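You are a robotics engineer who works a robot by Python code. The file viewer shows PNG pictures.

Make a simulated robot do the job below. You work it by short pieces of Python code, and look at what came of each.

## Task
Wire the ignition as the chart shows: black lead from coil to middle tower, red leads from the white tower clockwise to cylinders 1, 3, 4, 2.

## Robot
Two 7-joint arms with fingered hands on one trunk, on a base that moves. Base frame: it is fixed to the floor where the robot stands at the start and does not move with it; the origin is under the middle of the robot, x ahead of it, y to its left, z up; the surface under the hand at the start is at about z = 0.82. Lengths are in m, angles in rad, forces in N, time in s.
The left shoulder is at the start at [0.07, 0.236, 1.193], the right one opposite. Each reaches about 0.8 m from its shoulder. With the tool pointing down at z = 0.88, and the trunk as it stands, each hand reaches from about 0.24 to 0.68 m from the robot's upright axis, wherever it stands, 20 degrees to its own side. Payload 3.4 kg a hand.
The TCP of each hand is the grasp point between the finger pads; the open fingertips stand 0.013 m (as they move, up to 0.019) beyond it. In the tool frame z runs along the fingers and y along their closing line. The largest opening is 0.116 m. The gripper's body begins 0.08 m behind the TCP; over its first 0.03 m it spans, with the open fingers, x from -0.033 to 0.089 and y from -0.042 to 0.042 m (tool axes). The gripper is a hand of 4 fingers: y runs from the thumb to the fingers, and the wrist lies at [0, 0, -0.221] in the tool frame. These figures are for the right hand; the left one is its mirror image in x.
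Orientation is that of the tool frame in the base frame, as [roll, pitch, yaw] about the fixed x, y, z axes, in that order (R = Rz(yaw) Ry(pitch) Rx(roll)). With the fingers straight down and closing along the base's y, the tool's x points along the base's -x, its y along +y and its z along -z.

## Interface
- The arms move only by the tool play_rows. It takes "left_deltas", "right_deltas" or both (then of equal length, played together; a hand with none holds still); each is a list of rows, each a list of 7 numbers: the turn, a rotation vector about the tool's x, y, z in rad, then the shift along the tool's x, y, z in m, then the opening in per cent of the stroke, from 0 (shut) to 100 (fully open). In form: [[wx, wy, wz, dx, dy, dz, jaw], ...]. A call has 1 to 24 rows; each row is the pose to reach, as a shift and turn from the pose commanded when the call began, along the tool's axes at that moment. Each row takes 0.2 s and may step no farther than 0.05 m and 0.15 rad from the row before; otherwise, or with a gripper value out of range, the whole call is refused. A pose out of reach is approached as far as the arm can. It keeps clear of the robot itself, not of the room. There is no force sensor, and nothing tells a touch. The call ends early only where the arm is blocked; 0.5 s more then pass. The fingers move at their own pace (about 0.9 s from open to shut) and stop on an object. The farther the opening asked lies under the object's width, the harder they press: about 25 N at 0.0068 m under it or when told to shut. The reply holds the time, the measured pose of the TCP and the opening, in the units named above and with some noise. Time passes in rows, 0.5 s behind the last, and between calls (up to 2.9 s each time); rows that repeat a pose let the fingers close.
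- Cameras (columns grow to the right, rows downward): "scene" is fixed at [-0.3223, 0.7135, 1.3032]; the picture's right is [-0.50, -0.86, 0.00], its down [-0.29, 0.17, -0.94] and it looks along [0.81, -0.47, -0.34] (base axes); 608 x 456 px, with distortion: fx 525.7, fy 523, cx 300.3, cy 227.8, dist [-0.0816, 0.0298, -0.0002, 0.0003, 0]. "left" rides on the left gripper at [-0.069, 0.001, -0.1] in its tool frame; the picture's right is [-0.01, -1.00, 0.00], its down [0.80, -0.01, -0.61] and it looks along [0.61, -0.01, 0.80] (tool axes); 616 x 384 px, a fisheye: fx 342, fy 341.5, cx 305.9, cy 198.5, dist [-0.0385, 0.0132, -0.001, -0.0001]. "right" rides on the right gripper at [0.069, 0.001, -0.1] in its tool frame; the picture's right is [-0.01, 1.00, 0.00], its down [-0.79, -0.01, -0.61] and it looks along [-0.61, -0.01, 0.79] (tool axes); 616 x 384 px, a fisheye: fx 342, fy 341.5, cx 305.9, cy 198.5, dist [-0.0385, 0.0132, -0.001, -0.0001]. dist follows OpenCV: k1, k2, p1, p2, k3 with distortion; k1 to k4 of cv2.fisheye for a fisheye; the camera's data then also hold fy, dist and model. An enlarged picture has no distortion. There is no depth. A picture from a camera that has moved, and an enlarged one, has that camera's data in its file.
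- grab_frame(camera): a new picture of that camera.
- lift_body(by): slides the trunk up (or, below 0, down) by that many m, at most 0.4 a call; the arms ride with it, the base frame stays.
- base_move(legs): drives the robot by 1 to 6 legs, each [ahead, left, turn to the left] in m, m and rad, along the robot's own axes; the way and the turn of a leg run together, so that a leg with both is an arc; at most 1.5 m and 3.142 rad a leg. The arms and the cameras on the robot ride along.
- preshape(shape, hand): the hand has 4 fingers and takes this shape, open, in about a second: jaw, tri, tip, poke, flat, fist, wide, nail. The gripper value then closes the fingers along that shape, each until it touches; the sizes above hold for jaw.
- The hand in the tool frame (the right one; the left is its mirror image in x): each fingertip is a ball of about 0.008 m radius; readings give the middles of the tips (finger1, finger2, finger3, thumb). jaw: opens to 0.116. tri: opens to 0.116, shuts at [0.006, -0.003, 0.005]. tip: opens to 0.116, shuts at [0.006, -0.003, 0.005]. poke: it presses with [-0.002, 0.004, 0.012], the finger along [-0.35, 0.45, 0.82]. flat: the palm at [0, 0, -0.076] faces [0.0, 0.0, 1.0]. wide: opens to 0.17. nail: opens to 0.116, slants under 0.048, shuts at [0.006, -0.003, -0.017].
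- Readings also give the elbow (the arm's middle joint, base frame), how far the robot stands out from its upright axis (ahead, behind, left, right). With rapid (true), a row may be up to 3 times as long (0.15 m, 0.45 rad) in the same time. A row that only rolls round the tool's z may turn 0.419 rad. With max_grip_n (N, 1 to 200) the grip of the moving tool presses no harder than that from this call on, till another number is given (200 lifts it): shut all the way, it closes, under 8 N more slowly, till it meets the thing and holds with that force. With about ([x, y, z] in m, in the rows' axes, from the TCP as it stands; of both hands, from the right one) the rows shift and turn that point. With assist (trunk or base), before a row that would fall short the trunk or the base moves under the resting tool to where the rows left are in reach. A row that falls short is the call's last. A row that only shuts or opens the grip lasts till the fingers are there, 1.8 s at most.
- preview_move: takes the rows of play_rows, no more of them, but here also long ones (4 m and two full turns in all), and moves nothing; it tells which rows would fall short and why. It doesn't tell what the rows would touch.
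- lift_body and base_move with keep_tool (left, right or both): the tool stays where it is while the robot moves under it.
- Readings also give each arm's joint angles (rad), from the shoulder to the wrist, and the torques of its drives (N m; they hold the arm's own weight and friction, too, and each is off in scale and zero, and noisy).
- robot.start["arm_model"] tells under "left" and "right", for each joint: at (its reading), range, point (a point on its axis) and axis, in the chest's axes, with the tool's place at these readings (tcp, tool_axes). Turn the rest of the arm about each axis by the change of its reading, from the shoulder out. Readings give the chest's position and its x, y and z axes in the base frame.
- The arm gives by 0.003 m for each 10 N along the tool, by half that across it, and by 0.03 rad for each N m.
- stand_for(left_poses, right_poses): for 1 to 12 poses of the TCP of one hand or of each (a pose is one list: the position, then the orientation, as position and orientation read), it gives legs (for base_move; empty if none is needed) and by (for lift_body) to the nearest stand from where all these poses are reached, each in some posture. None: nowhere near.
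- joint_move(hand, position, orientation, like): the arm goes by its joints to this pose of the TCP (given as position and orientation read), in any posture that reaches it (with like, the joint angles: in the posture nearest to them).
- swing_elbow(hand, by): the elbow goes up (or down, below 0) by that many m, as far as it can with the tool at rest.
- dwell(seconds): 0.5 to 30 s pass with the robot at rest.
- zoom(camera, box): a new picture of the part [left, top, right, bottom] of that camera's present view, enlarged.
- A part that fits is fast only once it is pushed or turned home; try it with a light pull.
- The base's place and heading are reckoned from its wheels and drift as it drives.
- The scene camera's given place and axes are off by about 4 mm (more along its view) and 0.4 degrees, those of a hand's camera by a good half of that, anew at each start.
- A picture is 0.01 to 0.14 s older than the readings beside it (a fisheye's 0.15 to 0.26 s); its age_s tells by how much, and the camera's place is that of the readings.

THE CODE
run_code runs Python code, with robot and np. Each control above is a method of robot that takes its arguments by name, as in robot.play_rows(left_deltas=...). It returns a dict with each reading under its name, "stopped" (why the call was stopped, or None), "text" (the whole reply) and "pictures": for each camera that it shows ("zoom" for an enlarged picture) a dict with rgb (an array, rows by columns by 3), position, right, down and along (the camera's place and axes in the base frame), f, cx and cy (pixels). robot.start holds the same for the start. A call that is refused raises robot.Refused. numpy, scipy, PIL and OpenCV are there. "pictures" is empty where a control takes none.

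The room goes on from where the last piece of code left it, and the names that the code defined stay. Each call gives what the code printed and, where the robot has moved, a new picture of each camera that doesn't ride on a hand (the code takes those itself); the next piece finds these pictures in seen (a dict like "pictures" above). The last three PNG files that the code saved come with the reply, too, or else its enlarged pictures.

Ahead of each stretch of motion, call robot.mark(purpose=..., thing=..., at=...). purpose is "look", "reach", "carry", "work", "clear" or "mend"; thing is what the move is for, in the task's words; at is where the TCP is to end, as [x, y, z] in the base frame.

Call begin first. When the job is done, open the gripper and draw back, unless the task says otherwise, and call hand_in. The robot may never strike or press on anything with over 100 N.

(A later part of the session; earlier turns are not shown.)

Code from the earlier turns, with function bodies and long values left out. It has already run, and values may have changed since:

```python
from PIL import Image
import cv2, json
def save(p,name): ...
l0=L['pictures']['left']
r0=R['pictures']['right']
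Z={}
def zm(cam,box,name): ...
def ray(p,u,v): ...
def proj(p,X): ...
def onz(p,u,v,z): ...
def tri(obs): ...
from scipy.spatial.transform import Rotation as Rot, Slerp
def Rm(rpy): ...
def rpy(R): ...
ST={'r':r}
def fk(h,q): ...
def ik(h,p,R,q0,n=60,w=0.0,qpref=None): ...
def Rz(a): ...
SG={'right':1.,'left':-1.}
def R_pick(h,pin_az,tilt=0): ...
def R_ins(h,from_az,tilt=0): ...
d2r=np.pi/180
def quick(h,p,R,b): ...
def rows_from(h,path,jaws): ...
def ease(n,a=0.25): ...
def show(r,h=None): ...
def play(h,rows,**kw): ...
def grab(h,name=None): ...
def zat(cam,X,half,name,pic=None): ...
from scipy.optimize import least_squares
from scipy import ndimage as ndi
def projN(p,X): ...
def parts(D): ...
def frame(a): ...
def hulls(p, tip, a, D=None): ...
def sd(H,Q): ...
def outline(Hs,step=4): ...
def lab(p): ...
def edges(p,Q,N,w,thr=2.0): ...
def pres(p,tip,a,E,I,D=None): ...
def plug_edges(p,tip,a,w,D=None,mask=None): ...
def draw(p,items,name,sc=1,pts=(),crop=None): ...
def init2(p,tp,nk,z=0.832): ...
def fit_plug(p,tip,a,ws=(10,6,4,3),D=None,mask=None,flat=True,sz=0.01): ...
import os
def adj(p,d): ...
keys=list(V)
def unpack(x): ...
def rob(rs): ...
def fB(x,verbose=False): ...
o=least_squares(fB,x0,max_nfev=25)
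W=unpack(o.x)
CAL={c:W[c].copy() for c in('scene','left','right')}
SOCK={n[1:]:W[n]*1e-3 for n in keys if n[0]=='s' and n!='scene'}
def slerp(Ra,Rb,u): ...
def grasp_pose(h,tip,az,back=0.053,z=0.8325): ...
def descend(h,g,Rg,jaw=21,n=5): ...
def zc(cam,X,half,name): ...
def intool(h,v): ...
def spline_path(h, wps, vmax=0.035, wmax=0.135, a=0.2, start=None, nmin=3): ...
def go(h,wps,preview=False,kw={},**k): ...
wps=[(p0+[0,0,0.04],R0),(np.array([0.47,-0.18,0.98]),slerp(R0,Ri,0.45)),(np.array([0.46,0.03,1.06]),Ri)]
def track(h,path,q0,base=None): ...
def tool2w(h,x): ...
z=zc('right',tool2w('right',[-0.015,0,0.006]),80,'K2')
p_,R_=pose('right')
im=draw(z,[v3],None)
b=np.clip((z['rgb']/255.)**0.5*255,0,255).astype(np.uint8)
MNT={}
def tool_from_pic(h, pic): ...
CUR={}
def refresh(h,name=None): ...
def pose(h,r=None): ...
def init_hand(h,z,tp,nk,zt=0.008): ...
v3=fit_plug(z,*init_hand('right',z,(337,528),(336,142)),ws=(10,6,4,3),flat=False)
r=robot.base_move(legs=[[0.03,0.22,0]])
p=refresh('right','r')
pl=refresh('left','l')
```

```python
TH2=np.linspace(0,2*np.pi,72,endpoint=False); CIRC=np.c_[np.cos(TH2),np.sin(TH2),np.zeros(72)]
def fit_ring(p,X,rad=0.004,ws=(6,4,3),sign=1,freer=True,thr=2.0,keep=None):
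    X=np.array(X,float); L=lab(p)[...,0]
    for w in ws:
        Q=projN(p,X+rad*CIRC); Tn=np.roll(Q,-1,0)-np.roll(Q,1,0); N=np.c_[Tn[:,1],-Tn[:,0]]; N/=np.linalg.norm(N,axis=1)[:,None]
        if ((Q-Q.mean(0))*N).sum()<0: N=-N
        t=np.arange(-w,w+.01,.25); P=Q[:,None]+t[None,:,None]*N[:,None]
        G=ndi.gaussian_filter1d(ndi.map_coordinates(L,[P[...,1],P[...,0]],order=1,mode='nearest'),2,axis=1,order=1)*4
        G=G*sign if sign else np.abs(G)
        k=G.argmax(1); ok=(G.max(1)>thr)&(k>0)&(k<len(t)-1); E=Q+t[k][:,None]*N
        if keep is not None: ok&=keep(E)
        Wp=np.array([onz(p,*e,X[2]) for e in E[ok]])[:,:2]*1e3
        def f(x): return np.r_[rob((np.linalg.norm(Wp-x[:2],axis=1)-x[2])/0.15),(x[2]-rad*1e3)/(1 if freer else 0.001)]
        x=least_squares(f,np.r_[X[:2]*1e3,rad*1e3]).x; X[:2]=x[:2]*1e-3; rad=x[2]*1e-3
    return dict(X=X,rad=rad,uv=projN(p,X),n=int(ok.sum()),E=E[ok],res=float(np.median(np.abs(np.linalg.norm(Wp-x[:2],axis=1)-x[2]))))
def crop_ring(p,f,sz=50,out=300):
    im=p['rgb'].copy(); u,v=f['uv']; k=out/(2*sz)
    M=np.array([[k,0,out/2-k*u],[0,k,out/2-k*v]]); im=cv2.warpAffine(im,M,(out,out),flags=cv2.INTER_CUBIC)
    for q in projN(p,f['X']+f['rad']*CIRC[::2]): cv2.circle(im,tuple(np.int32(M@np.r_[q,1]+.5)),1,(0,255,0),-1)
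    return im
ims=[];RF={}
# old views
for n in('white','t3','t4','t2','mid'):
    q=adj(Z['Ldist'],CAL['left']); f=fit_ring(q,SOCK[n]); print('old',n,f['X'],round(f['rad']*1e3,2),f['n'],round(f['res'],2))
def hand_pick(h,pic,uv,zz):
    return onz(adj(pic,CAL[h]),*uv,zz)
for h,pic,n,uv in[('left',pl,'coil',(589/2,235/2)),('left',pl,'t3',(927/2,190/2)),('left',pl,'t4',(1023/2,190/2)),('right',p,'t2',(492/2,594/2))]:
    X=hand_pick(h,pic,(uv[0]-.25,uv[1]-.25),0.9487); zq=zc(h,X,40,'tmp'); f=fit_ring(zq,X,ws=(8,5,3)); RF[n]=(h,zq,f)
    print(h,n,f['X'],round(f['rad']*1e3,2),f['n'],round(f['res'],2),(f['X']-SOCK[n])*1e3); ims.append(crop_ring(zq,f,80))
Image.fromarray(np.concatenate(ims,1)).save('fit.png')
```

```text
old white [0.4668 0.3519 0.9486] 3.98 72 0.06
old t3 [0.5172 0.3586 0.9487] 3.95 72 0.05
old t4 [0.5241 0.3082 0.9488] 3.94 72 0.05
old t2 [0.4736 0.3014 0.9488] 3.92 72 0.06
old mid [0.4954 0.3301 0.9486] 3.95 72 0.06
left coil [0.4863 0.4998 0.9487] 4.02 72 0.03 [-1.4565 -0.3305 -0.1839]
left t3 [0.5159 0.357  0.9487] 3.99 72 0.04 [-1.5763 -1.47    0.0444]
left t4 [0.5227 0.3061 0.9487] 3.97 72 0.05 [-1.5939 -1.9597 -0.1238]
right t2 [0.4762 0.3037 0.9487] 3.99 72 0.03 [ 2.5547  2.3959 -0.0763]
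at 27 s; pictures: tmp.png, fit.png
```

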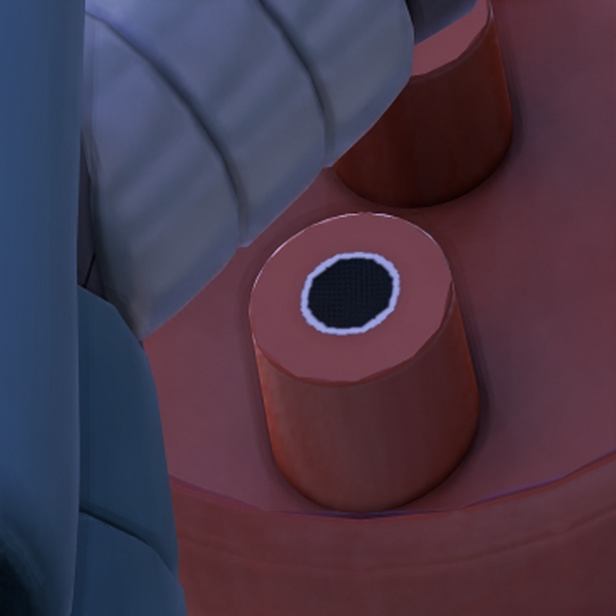

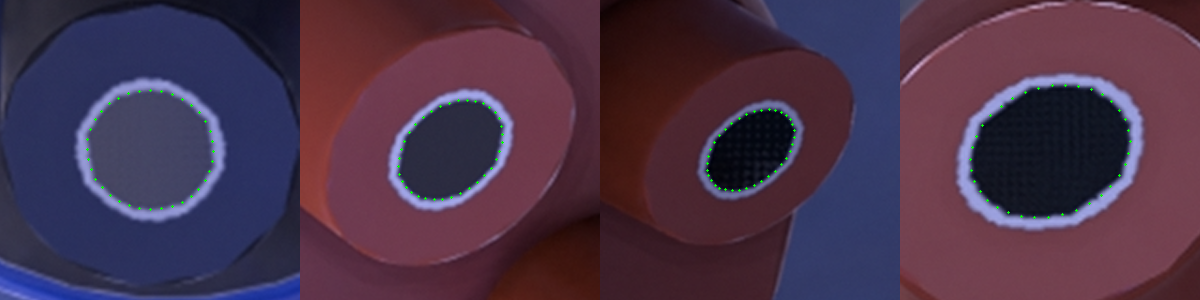

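```python
H0=o.jac.T@o.jac; L0=np.linalg.cholesky(H0); xs=o.x.copy()
def raw(q,cal):  # undo adj approximately
    return adj(q,-np.array(cal))
def drift(X,d):  # true -> odometry frame
    c=np.array([0.03,0.2245,0]); return Rz(d[2]*1e-3)@(X-c)+c+np.r_[d[:2]*1e-3,0]
NEW=[(n,h,raw(zq,CAL[h]),f['uv']) for n,(h,zq,f) in RF.items()]
def f2(x,verbose=False):
    W=unpack(x[:len(xs)]); d=x[len(xs):len(xs)+3]; nz={'left':x[-12:-6],'right':x[-6:]}
    out=[L0.T@(x[:len(xs)]-xs),d/[5,5,5],nz['left']/[.4,.4,.4,1.5,1.5,1.5],nz['right']/[.4,.4,.4,1.5,1.5,1.5]]
    for n,h,zq,uv in NEW:
        e=projN(adj(zq,W[h]+nz[h]),drift(W['s'+n]*1e-3,d))-uv; out.append(e/0.7)
        if verbose: print(n,e)
    zs=np.array([W['s'+n][2] for n in('white','t3','t4','t2','mid','coil')]); out.append((zs-zs.mean())/0.05)
    return np.concatenate(out)
o2=least_squares(f2,np.r_[xs,np.zeros(15)]); print(2*o2.cost); f2(o2.x,True); W2=unpack(o2.x[:len(xs)])
for k in keys: print(k,np.round(W2[k],2),np.round(W2[k]-W[k],1))
print(o2.x[len(xs):])
```

```text
16.95707843923003
coil [0.1358 0.0032]
t3 [-0.0317 -0.1473]
t4 [-0.2475 -0.1478]
t2 [-0.0558  0.1026]
scene [ 4.99  2.18 -4.08 -2.54 -1.04 -5.05] [ 0.8 -0.9  0.3  0.5 -0.6  0.8]
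left [ 3.57  0.22 -0.19  2.51  2.56 -2.99] [ 0.   0.1 -0.5  0.7 -0.1 -0.5]
right [-1.37  0.78 -1.31  0.86 -0.51  7.28] [ 0.  -0.  -0.9 -2.2 -0.9  0.6]
r0 [ 0.14 -0.03  0.05  0.44  0.51  0.74] [ 0.1  0.   0.  -0.1  0.2  0.2]
r2 [-0.07 -0.06  0.02  0.09 -0.26  0.08] [-0.   0.  -0.   0.  -0.1 -0.1]
l0 [ 0.18  0.3  -0.41 -0.43  0.67  0.51] [ 0.1  0.3 -0.2 -0.6  0.4  0.6]
pA2 [ 459.17 -162.24 -141.03] [ 0.4 -0.  -0.1]
pK [ 376.68 -266.66 -304.6 ] [ 0.3  0.3 -0.1]
pB2 [ 400.52 -163.29 -142.94] [ 0.4  0.1 -0.1]
pA [373.14 372.16 172.73] [ 0.5 -0.4 -0. ]
pB [326.04 373.01 170.79] [ 0.6 -0.4 -0. ]
pC [279.13 470.81 171.88] [ 0.6 -0.5 -0. ]
pD [ 371.6  -220.14 -300.56] [ 0.4  0.2 -0. ]
pDf [ 907.2  -147.62   13.52] [ 1.2 -0.5 -0.1]
pKf [ 914.15 -213.53    9.72] [ 1.2 -0.6 -0.2]
z [828.52   0.     0.  ] [1.2 0.  0. ]
dim [ 3.44 15.92  8.51 42.11 50.73  5.32 57.84  4.24] [-0.  -0.  -0.  -0.  -0.1 -0.  -0.1  0. ]
swhite [467.73 350.96 950.14] [ 0.5 -0.4  1.5]
st3 [517.78 358.03 950.14] [ 0.3 -0.4  1.5]
st4 [524.57 307.67 950.15] [ 0.3 -0.4  1.3]
st2 [474.19 301.   950.14] [ 0.5 -0.3  1.4]
smid [495.89 329.52 950.14] [ 0.4 -0.4  1.6]
scoil [488.04 499.61 950.14] [ 0.3 -0.5  1.3]
sc3 [669.83 332.8  944.69] [ 0.6 -0.4  1.4]
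sc4 [680.56 253.81 944.37] [ 0.5 -0.4  1.4]
[ 0.1609  0.7581 -0.364  -0.135  -0.5757  0.1644  1.8357 -0.8133 -1.5895 -0.1967  0.3555 -0.1429 -1.1803 -0.6556 -0.0192]
at 27 s; pictures: none, as the robot has not moved
```

```python
CAL={c:W2[c].copy() for c in('scene','left','right')}
DR=o2.x[len(xs):len(xs)+3].copy()
SK0={n[1:]:W2[n]*1e-3 for n in keys if n[0]=='s' and n!='scene'}
scq=adj(Z['cyl'],CAL['scene'])
for n,uv in(('c1',(71,220)),('c2',(222,187))): SK0[n]=onz(scq,*uv,0.9445)
SOCK={n:drift(X,DR) for n,X in SK0.items()}
PL={n[1:]:(drift(np.r_[W2[n][:2]*1e-3,0.8285],DR),W2[n][2]/100) for n in keys if n[0]=='p'}
HOLD={}
def fit_hold(h,guess=None,name='hold',ws=(10,6,4,3),half=80):
    p,R=pose(h); t,a=guess or HOLD[h]
    z=zc(h,p+R@np.array([-0.022*SG[h],0,0.006]),half,name)
    v=fit_plug(z,p+R@t,R@a,ws=ws,flat=False); HOLD[h]=(R.T@(v['tip']-p),R.T@v['a'])
    print('hold',np.round(HOLD[h][0]*1e3,1),np.round(HOLD[h][1],3),'tip',v['tip'],'axis',v['a'],'res',round(v['res'],2),v['n'])
    return z,v
z,v=fit_hold('right',(np.array([-0.054,-0.0003,0.0078]),np.array([-1,-0.008,0.006])))
def over(h,name,hgt,az,level=True):
    t,a=HOLD[h]; R=R_ins(h,az*d2r)
    if level:
        ax=np.cross(R@a,[0,0,-1.]); R=Rot.from_rotvec(ax).as_matrix()@R
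    return SOCK[name]+[0,0,hgt]-R@t,R
g,Rg=over('right','mid',0.008,-127,False); print(g)
p0,R0=pose('right')
wps=[(g+(p0-g)*[0.2,0.2,0.55],Rg),(g,Rg)]
go('right',wps,preview=True,vmax=0.025,a=0.35)
robot.mark(purpose='carry',thing='black lead to the middle tower',at=g.tolist())
r=go('right',wps,vmax=0.025,a=0.35); show(r,'right')
p=refresh('right','r')
```

```text
hold [-53.8  -0.4   7.9] [-1.    -0.008  0.003] tip [0.4955 0.2618 1.0047] axis [-0.0022  0.0094 -1.    ] res 0.52 187
[0.4916 0.3235 1.012 ]
6 rows: every row is in reach
right fingertips at the last pose, as now bent (base frame): [[0.502, 0.32, 1.031], [0.502, 0.319, 0.993], [0.482, 0.334, 0.993], [0.487, 0.332, 1.031]]
stopped : None
time : 29.2
right_position : [0.4901, 0.3219, 1.0123]
right_orientation : [-0.088, -1.569, -2.126]
right_finger_gap : 0.0031
right_shape : tip
right_fingertips : [[0.0185, 0.0113, 0.0053], [-0.0188, 0.0118, 0.0044], [-0.0195, -0.0132, 0.0037], [0.0195, -0.008, 0.0054]]
right_joint angles : [0.187, 0.353, -0.803, 2.051, -2.759, 0.326, -1.553]
right_joint torques : [5.98, -1.35, 1.52, 4.49, 0.21, -1.04, 0.07]
right_elbow : [0.1691, -0.0838, 0.9388]
right joints allow a turn about the tool's z of : [1.745, -1.571]
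robot x, y, heading : [0.0299, 0.2246, 0.008]
chest position : [0.033, 0.2249, 1.1935]
at 29 s; pictures: scene, hold.png, r.png
```

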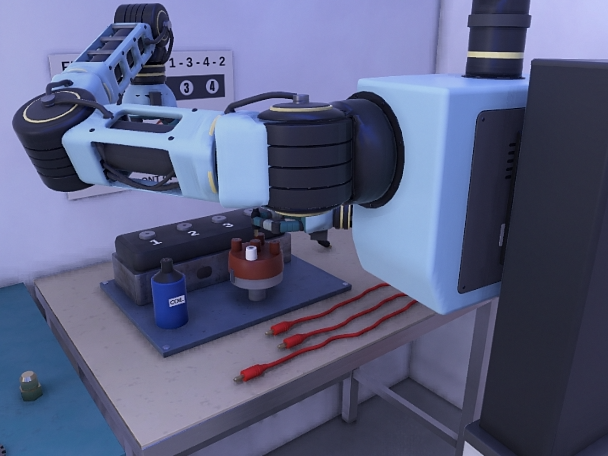

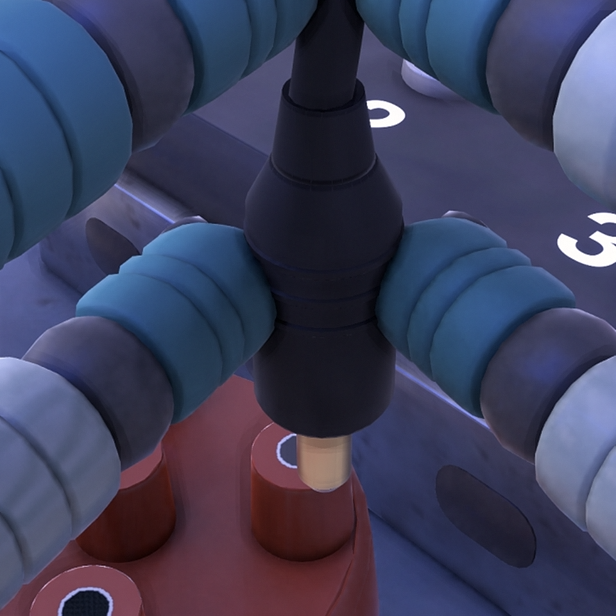

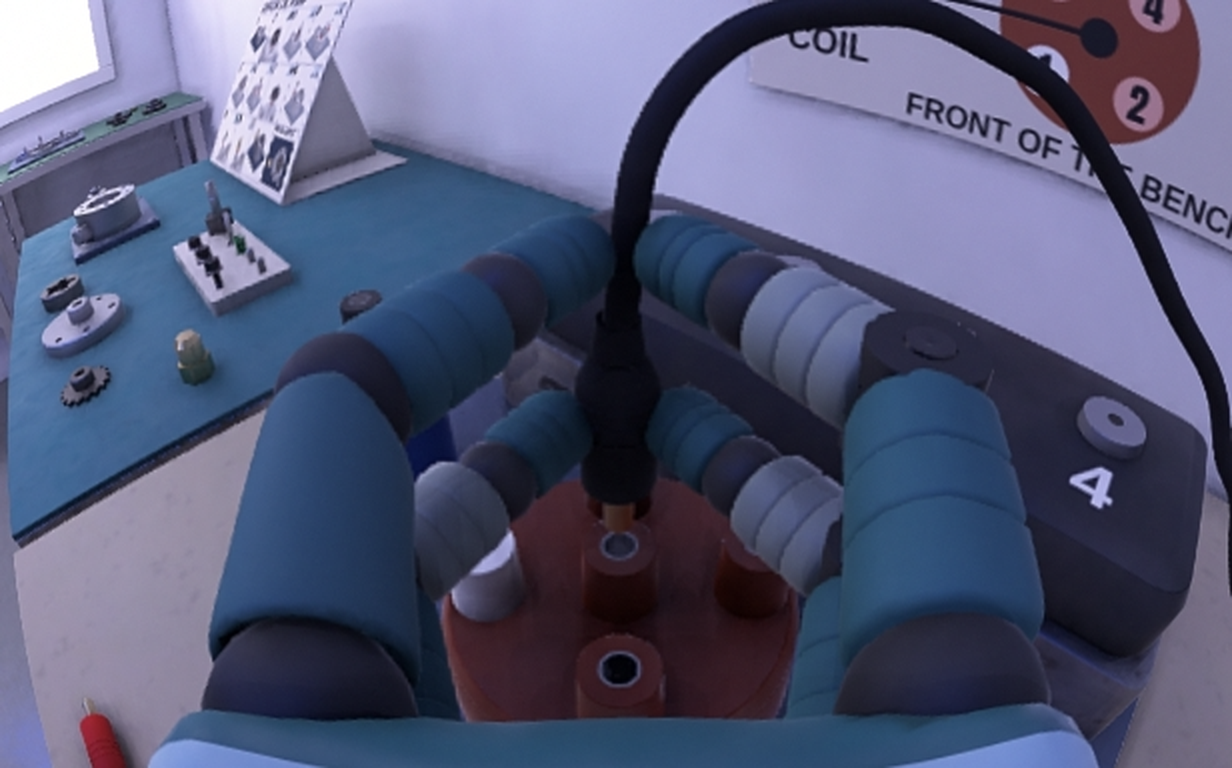

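```python
def undrift_cam(q):
    q=dict(q); Rr=Rz(DR[2]*1e-3); q['position']=drift(np.array(q['position']),DR)
    for k in('right','down','along'): q[k]=Rr@q[k]
    return q
def zs(X,half,name): 
    q=undrift_cam(zc('scene',X,half,name)); Z[name]=q; return q
def look(h,n,scene=True):
    z,v=fit_hold(h); S=SOCK[n]
    z2=zc(h,(S+v['tip'])/2+[0,0,0.004],48,'tmp')
    f=fit_ring(z2,S,ws=(14,8,4,3)); print('ring',f['X'],round(f['rad']*1e3,2),f['n'],round(f['res'],2),'vs map',(f['X']-S)*1e3)
    p,R=pose(h); d=v['tip']-f['X']; print('tip-hole mm: base',np.round(d*1e3,2),'tool',np.round(R.T@d*1e3,2))
    ims=[draw(z,[v],None),draw(z2,[v],None,pts=projN(z2,f['X']+f['rad']*CIRC[::2]))]
    Image.fromarray(np.concatenate(ims,1)).save('hold.png'); os.remove('tmp.png')
    if scene:
        q=zs(S+[0,0,0.012],38,'sK1'); draw(q,[v],'sK1',sc=2,pts=projN(q,f['X']+f['rad']*CIRC[::4]))
    return v,f
v,f=look('right','mid'); print(pose('right')[0])
```

```text
hold [-54.   -0.2   8.4] [-1.    -0.005  0.004] tip [0.495  0.3296 0.9582] axis [-0.0001  0.0068 -1.    ] res 0.52 181
ring [0.4956 0.3302 0.9501] 3.99 72 0.05 vs map [-0.5229  0.0658  0.    ]
tip-hole mm: base [-0.58 -0.59  8.1 ] tool [ 8.1  -0.1  -0.81]
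[0.49   0.3227 1.0122]
at 29 s; pictures: hold.png, sK1.png
```

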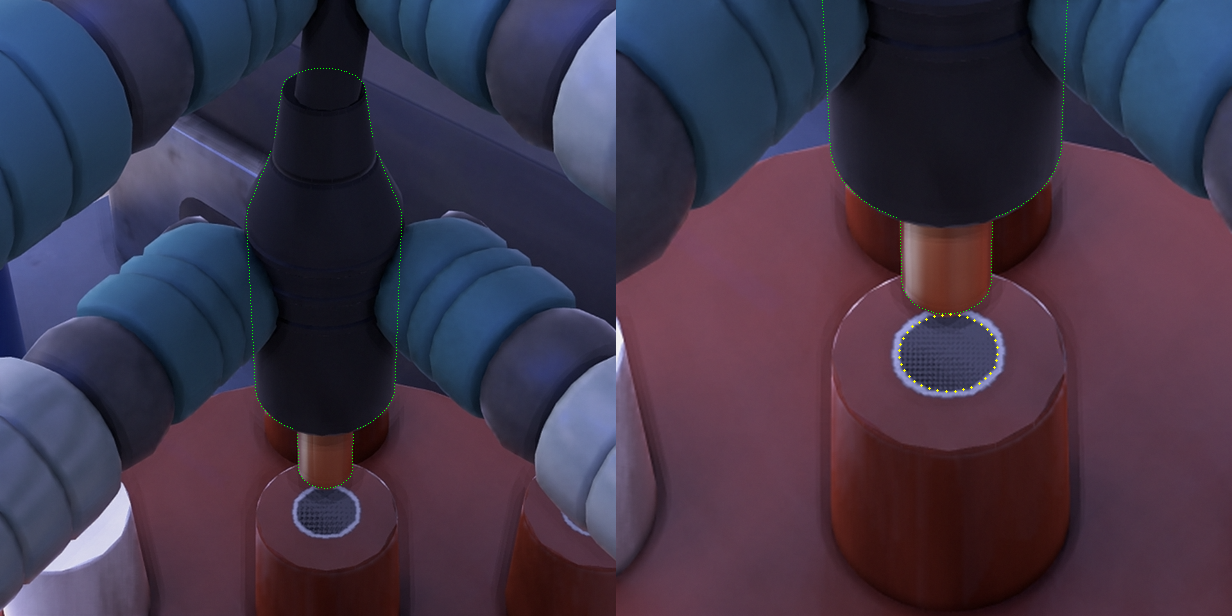

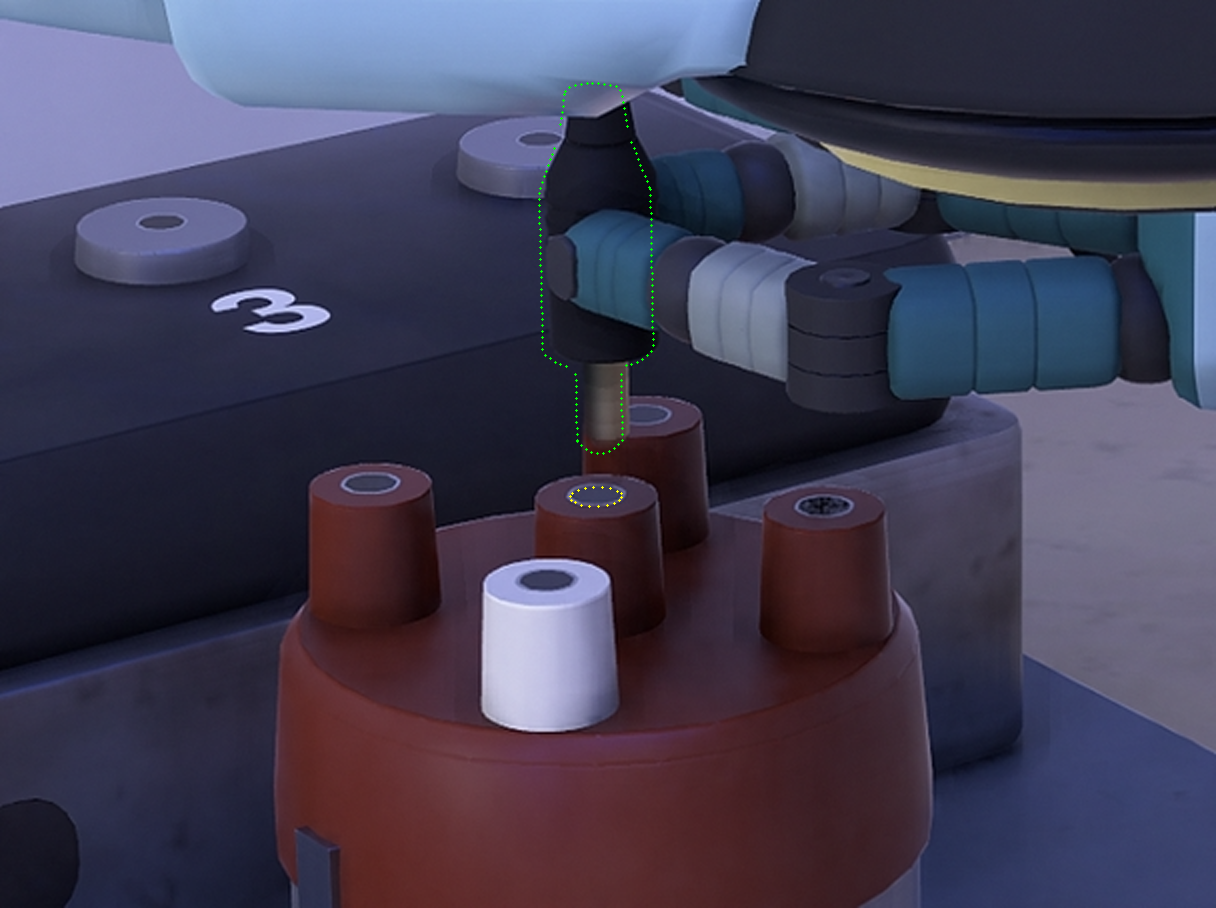

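```python
robot.mark(purpose='work',thing='black lead into the middle tower',at=[0.491,0.324,0.987])
r=play('right',[[0,0,0,-0.003,0.0001,0.0018,0],[0,0,0,-0.006,0.0001,0.0018,0],[0,0,0,-0.010,0.0001,0.0018,0],[0,0,0,-0.014,0.0001,0.0018,0]]); show(r,'right')
def look2(h,n,scene=True):
    z,v=fit_hold(h,ws=(6,4,3)); S=SOCK[n]
    z2=zc(h,S+[0,0,0.008],48,'tmp')
    ims=[draw(z,[v],None),draw(z2,[],None,pts=projN(z2,S+0.004*CIRC[::4]))]
    Image.fromarray(np.concatenate(ims,1)).save('hold.png'); os.remove('tmp.png')
    if scene:
        q=zs(S+[0,0,0.012],38,'sK1'); draw(q,[],'sK1',sc=2)
    print('TCP',pose(h)[0],'tip-hole',np.round((v['tip']-S)*1e3,1))
    return v
v=look2('right','mid')
```

```text
stopped : None
time : 30.6
right_position : [0.4913, 0.3253, 0.999]
right_orientation : [0.053, -1.567, -2.266]
right_finger_gap : 0.0031
right_shape : tip
right_fingertips : [[0.0185, 0.0113, 0.0053], [-0.0188, 0.0118, 0.0044], [-0.0195, -0.0132, 0.0037], [0.0195, -0.008, 0.0054]]
right_joint angles : [0.138, 0.311, -0.768, 2.014, -2.634, 0.309, -1.737]
right_joint torques : [4.12, -1.85, 1.04, 3.3, 0.11, -0.5, 0.0]
right_elbow : [0.1589, -0.0755, 0.9317]
right joints allow a turn about the tool's z of : [1.571, -1.571]
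robot x, y, heading : [0.0299, 0.2246, 0.008]
chest position : [0.0328, 0.2255, 1.1934]
hold [-52.7  -0.3   8.4] [-0.999 -0.007  0.043] tip [0.497  0.3318 0.9461] axis [ 0.0221  0.04   -0.999 ] res 0.58 183
TCP [0.4922 0.3248 0.9988] tip-hole [ 1.   1.7 -4.1]
at 31 s; pictures: scene, hold.png, sK1.png
```

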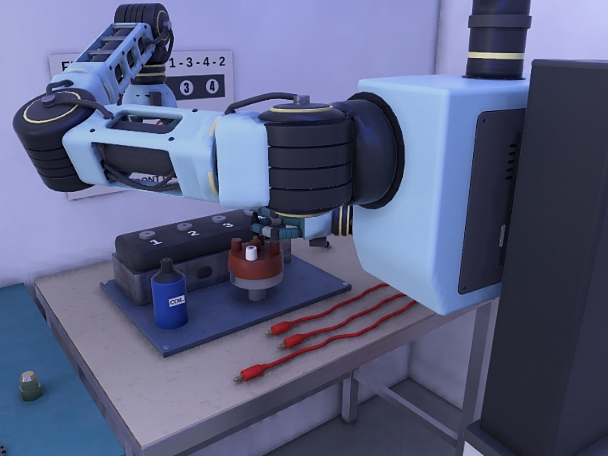

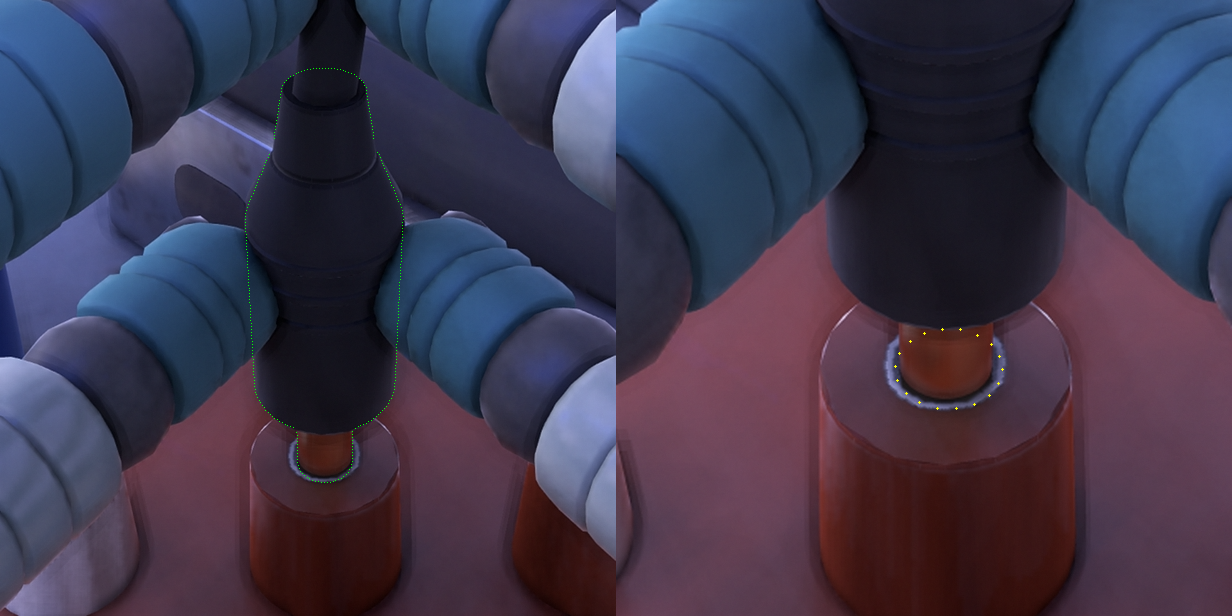

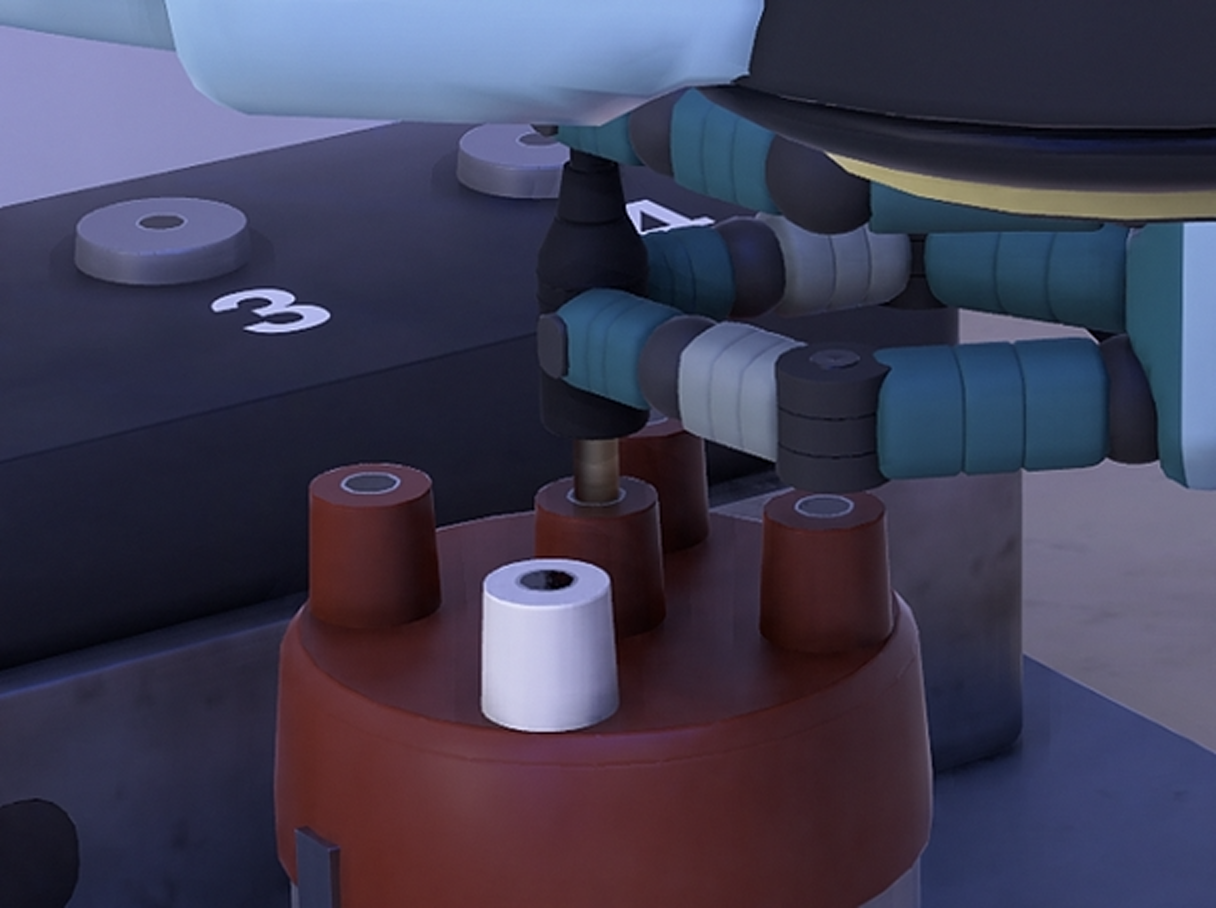

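```python
r=play('right',[[0,0,0,-d,0,0,0] for d in (0.003,0.007,0.011,0.0135)]); show(r,'right')
v=look2('right','mid')
```

```text
stopped : None
time : 31.8
right_position : [0.4898, 0.3244, 0.9903]
right_orientation : [0.104, -1.56, -2.318]
right_finger_gap : 0.0031
right_shape : tip
right_fingertips : [[0.0185, 0.0113, 0.0053], [-0.0188, 0.0118, 0.0044], [-0.0195, -0.0132, 0.0037], [0.0195, -0.008, 0.0054]]
right_joint angles : [0.11, 0.293, -0.752, 1.986, -2.538, 0.283, -1.862]
right_joint torques : [-0.53, 2.27, -0.91, -1.69, -0.01, 1.85, 0.04]
right_elbow : [0.1535, -0.0719, 0.9306]
right joints allow a turn about the tool's z of : [1.571, -1.571]
robot x, y, heading : [0.0299, 0.2246, 0.008]
chest position : [0.0315, 0.2247, 1.1945]
hold [-50.7  -0.3   8.3] [-0.996 -0.008  0.083] tip [0.496  0.331  0.9403] axis [ 0.051   0.0792 -0.9956] res 0.85 149
TCP [0.4909 0.3238 0.9909] tip-hole [-0.1  0.9 -9.8]
at 32 s; pictures: scene, hold.png, sK1.png
```

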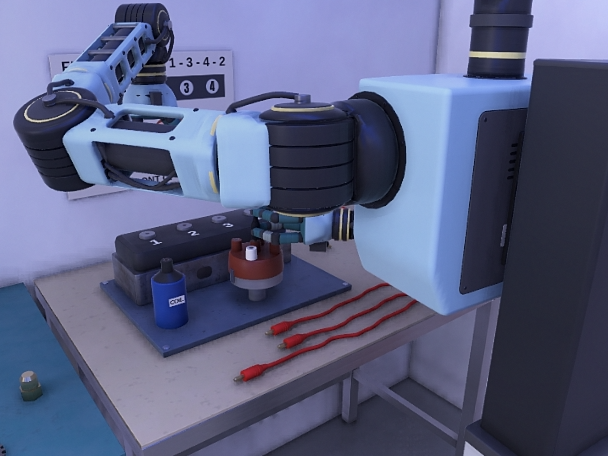

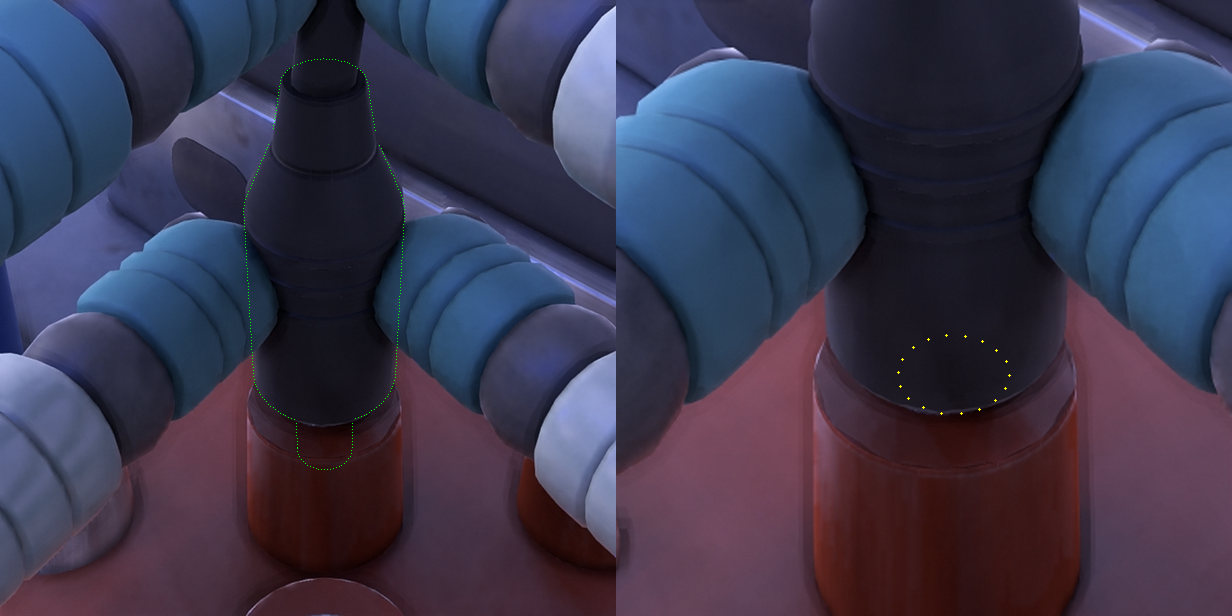

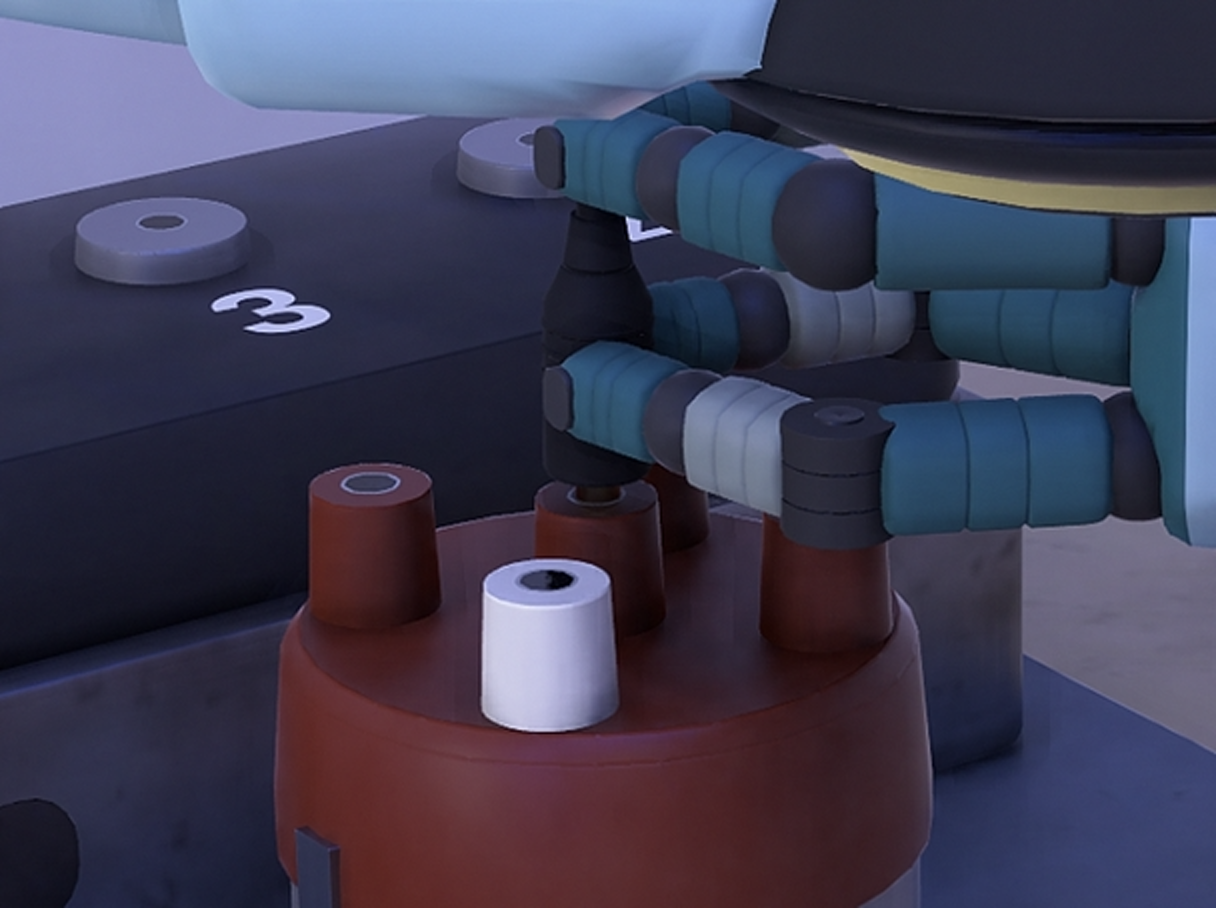

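```python
TAU0={'right':np.array([5.98,-1.35,1.52,4.49,0.21,-1.04,0.07])}
def force(h):
    rr=ST['r']; q=rr[h+'_joint angles']; pp,RR,pts,axs=fk(h,q); C=np.array(rr['chest axes']).T
    J=np.cross(axs,pp-pts); dt=np.array(rr[h+'_joint torques'])-TAU0[h]; w=1/np.array([1,1,1,1,.25,.25,.2])
    Fq=np.linalg.lstsq(J*w[:,None],dt*w,rcond=None)[0]; return np.round(C@Fq,1)
print('before',force('right'))
r=play('right',[[0,0,0,-d,0,0,0] for d in (0.002,0.004)]); show(r,'right'); print(force('right'))
v=look2('right','mid')
```

```text
before [ -2.3  -0.2 -13.2]
stopped : None
time : 33.2
right_position : [0.491, 0.3238, 0.9855]
right_orientation : [0.018, -1.56, -2.234]
right_finger_gap : 0.0031
right_shape : tip
right_fingertips : [[0.0185, 0.0113, 0.0053], [-0.0188, 0.0118, 0.0044], [-0.0191, -0.0122, 0.0039], [0.0195, -0.008, 0.0054]]
right_joint angles : [0.108, 0.298, -0.757, 1.977, -2.532, 0.269, -1.868]
right_joint torques : [-0.25, 3.37, -0.78, -1.56, 0.01, 1.87, 0.09]
right_elbow : [0.1517, -0.072, 0.9329]
right joints allow a turn about the tool's z of : [1.571, -1.571]
robot x, y, heading : [0.0299, 0.2246, 0.008]
chest position : [0.0313, 0.224, 1.1945]
[ -3.8  -2.9 -13.3]
hold [-51.1  -0.2   8.6] [-0.997 -0.006  0.076] tip [0.4971 0.3323 0.9354] axis [ 0.0475  0.0701 -0.9964] res 0.79 145
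TCP [0.4918 0.325  0.9865] tip-hole [  1.    2.2 -14.7]
at 33 s; pictures: scene, hold.png, sK1.png
```

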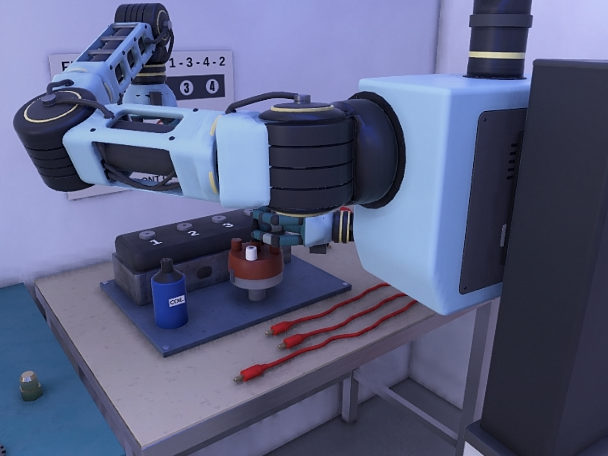

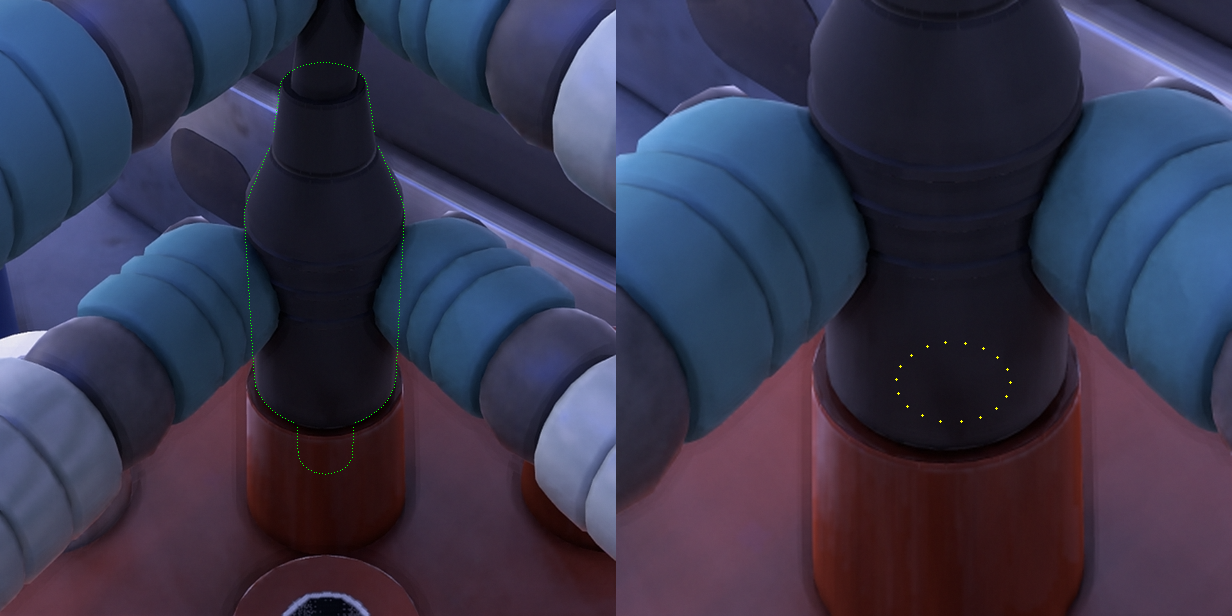

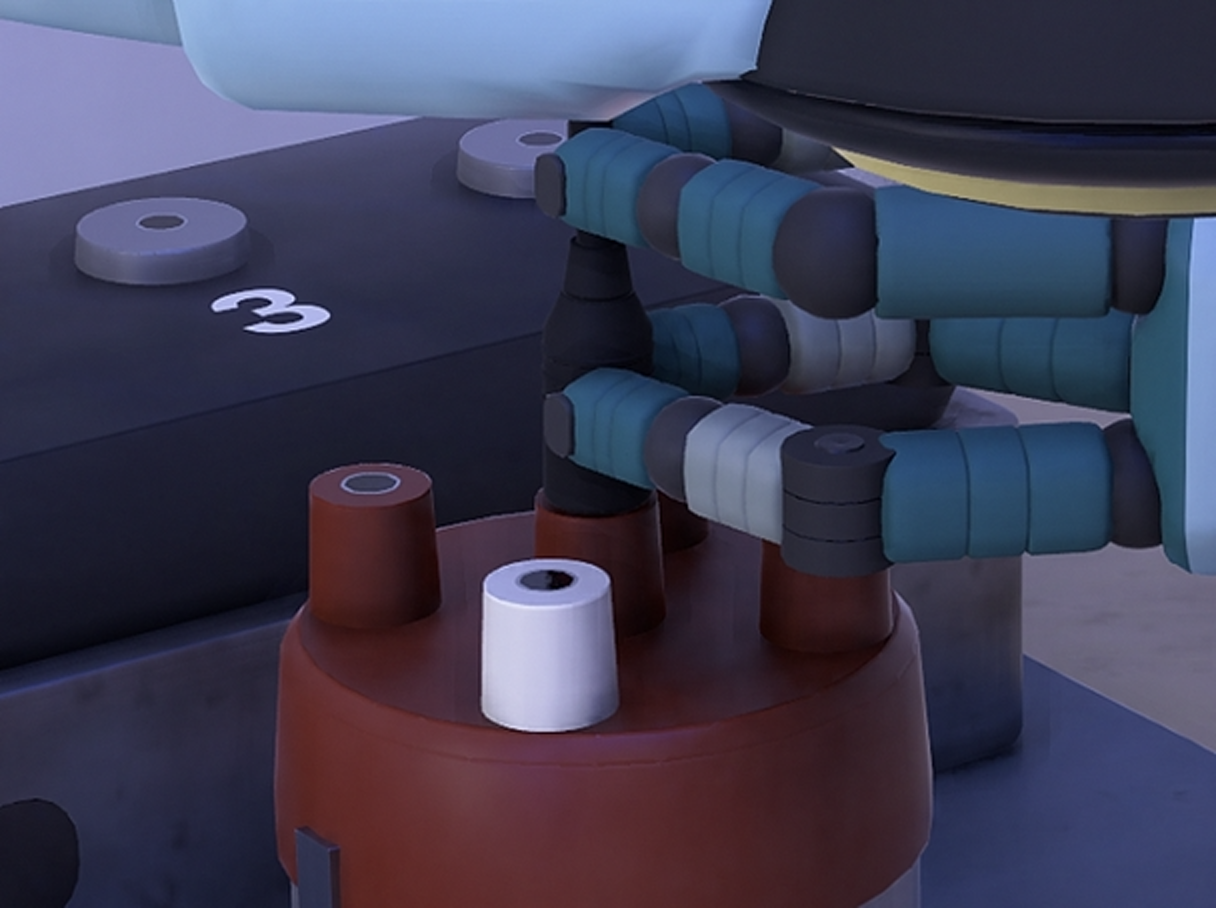

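```python
r=play('right',[[0,0,0,d,0,0,0] for d in (-0.002,-0.002,0.002,0.006)]); show(r,'right'); print(force('right'))
v=look2('right','mid')
```

```text
stopped : None
time : 34.5
right_position : [0.49, 0.3245, 0.9879]
right_orientation : [-2.259, -1.569, 0.049]
right_finger_gap : 0.0031
right_shape : tip
right_fingertips : [[0.0185, 0.0113, 0.0053], [-0.0188, 0.0118, 0.0044], [-0.0191, -0.0122, 0.0039], [0.0195, -0.008, 0.0054]]
right_joint angles : [0.105, 0.293, -0.75, 1.986, -2.539, 0.291, -1.864]
right_joint torques : [3.48, -1.42, 1.04, 3.1, 0.01, -0.37, 0.08]
right_elbow : [0.1499, -0.0754, 0.9314]
right joints allow a turn about the tool's z of : [1.571, -1.571]
robot x, y, heading : [0.0299, 0.2246, 0.008]
chest position : [0.0324, 0.2252, 1.1945]
[-0.4  0.5 -3.1]
hold [-51.9  -0.3   8.9] [-0.998 -0.007  0.07 ] tip [0.4968 0.3317 0.9352] axis [ 0.0351  0.0614 -0.9975] res 0.69 144
TCP [0.4918 0.3244 0.987 ] tip-hole [  0.7   1.6 -15. ]
at 35 s; pictures: scene, hold.png, sK1.png
```

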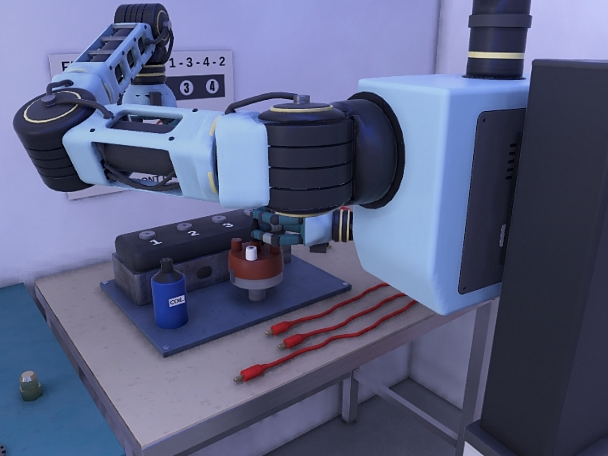

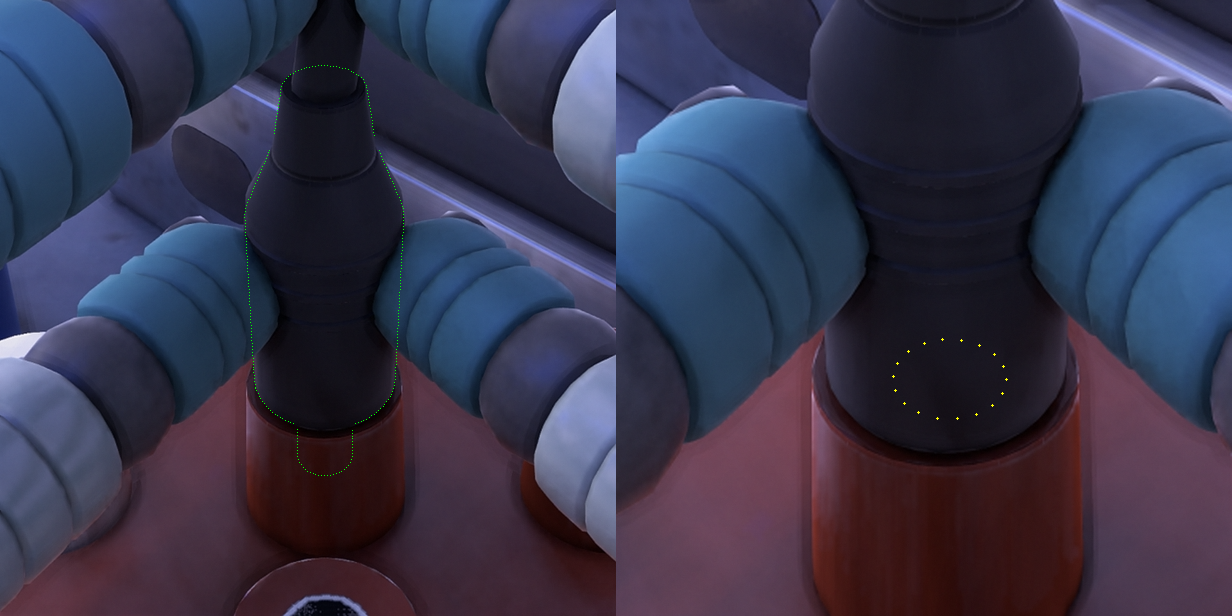

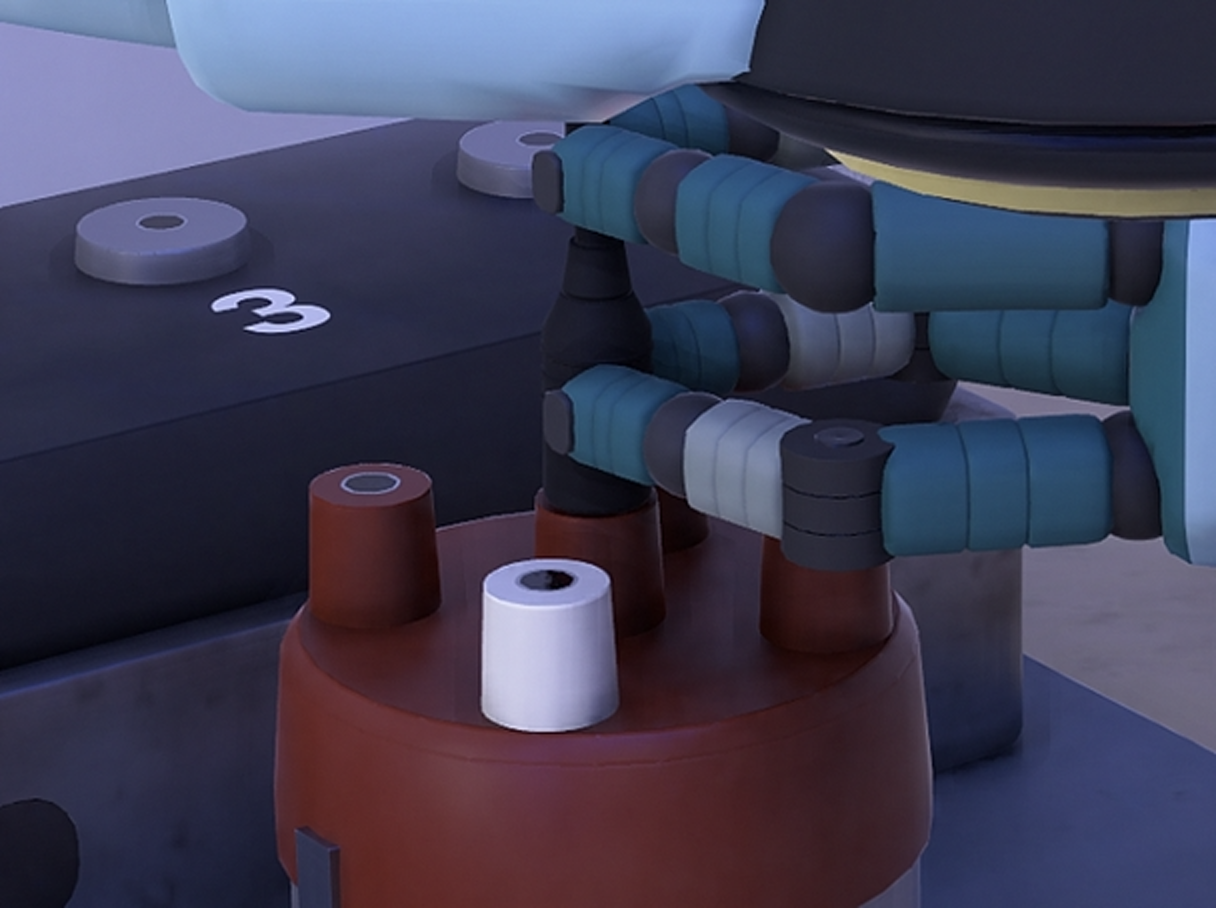

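```python
r=play('right',[[0,0,0,d,0,0,0] for d in (0.0015,0.003)]); show(r,'right'); print(force('right'))
v=look2('right','mid')
zs(np.array([0.62,0.03,0.85]),45,'far');
```

```text
stopped : None
time : 35.2
right_position : [0.4905, 0.3248, 0.9884]
right_orientation : [-2.88, -1.565, 0.667]
right_finger_gap : 0.0031
right_shape : tip
right_fingertips : [[0.0185, 0.0113, 0.0053], [-0.0188, 0.0118, 0.0044], [-0.019, -0.0129, 0.0039], [0.0195, -0.008, 0.0054]]
right_joint angles : [0.103, 0.29, -0.747, 1.991, -2.545, 0.302, -1.861]
right_joint torques : [6.89, -4.4, 2.46, 6.85, 0.11, -2.05, 0.04]
right_elbow : [0.1452, -0.0732, 0.9294]
right joints allow a turn about the tool's z of : [1.571, -1.571]
robot x, y, heading : [0.0299, 0.2246, 0.008]
chest position : [0.0348, 0.225, 1.1945]
[1.6 2.1 4.7]
hold [-52.3  -0.4   8.8] [-0.998 -0.01   0.069] tip [0.4968 0.3317 0.9336] axis [ 0.029   0.0572 -0.9979] res 0.71 146
TCP [0.4921 0.3246 0.9859] tip-hole [  0.7   1.6 -16.6]
at 35 s; pictures: scene, hold.png, sK1.png, far.png
```

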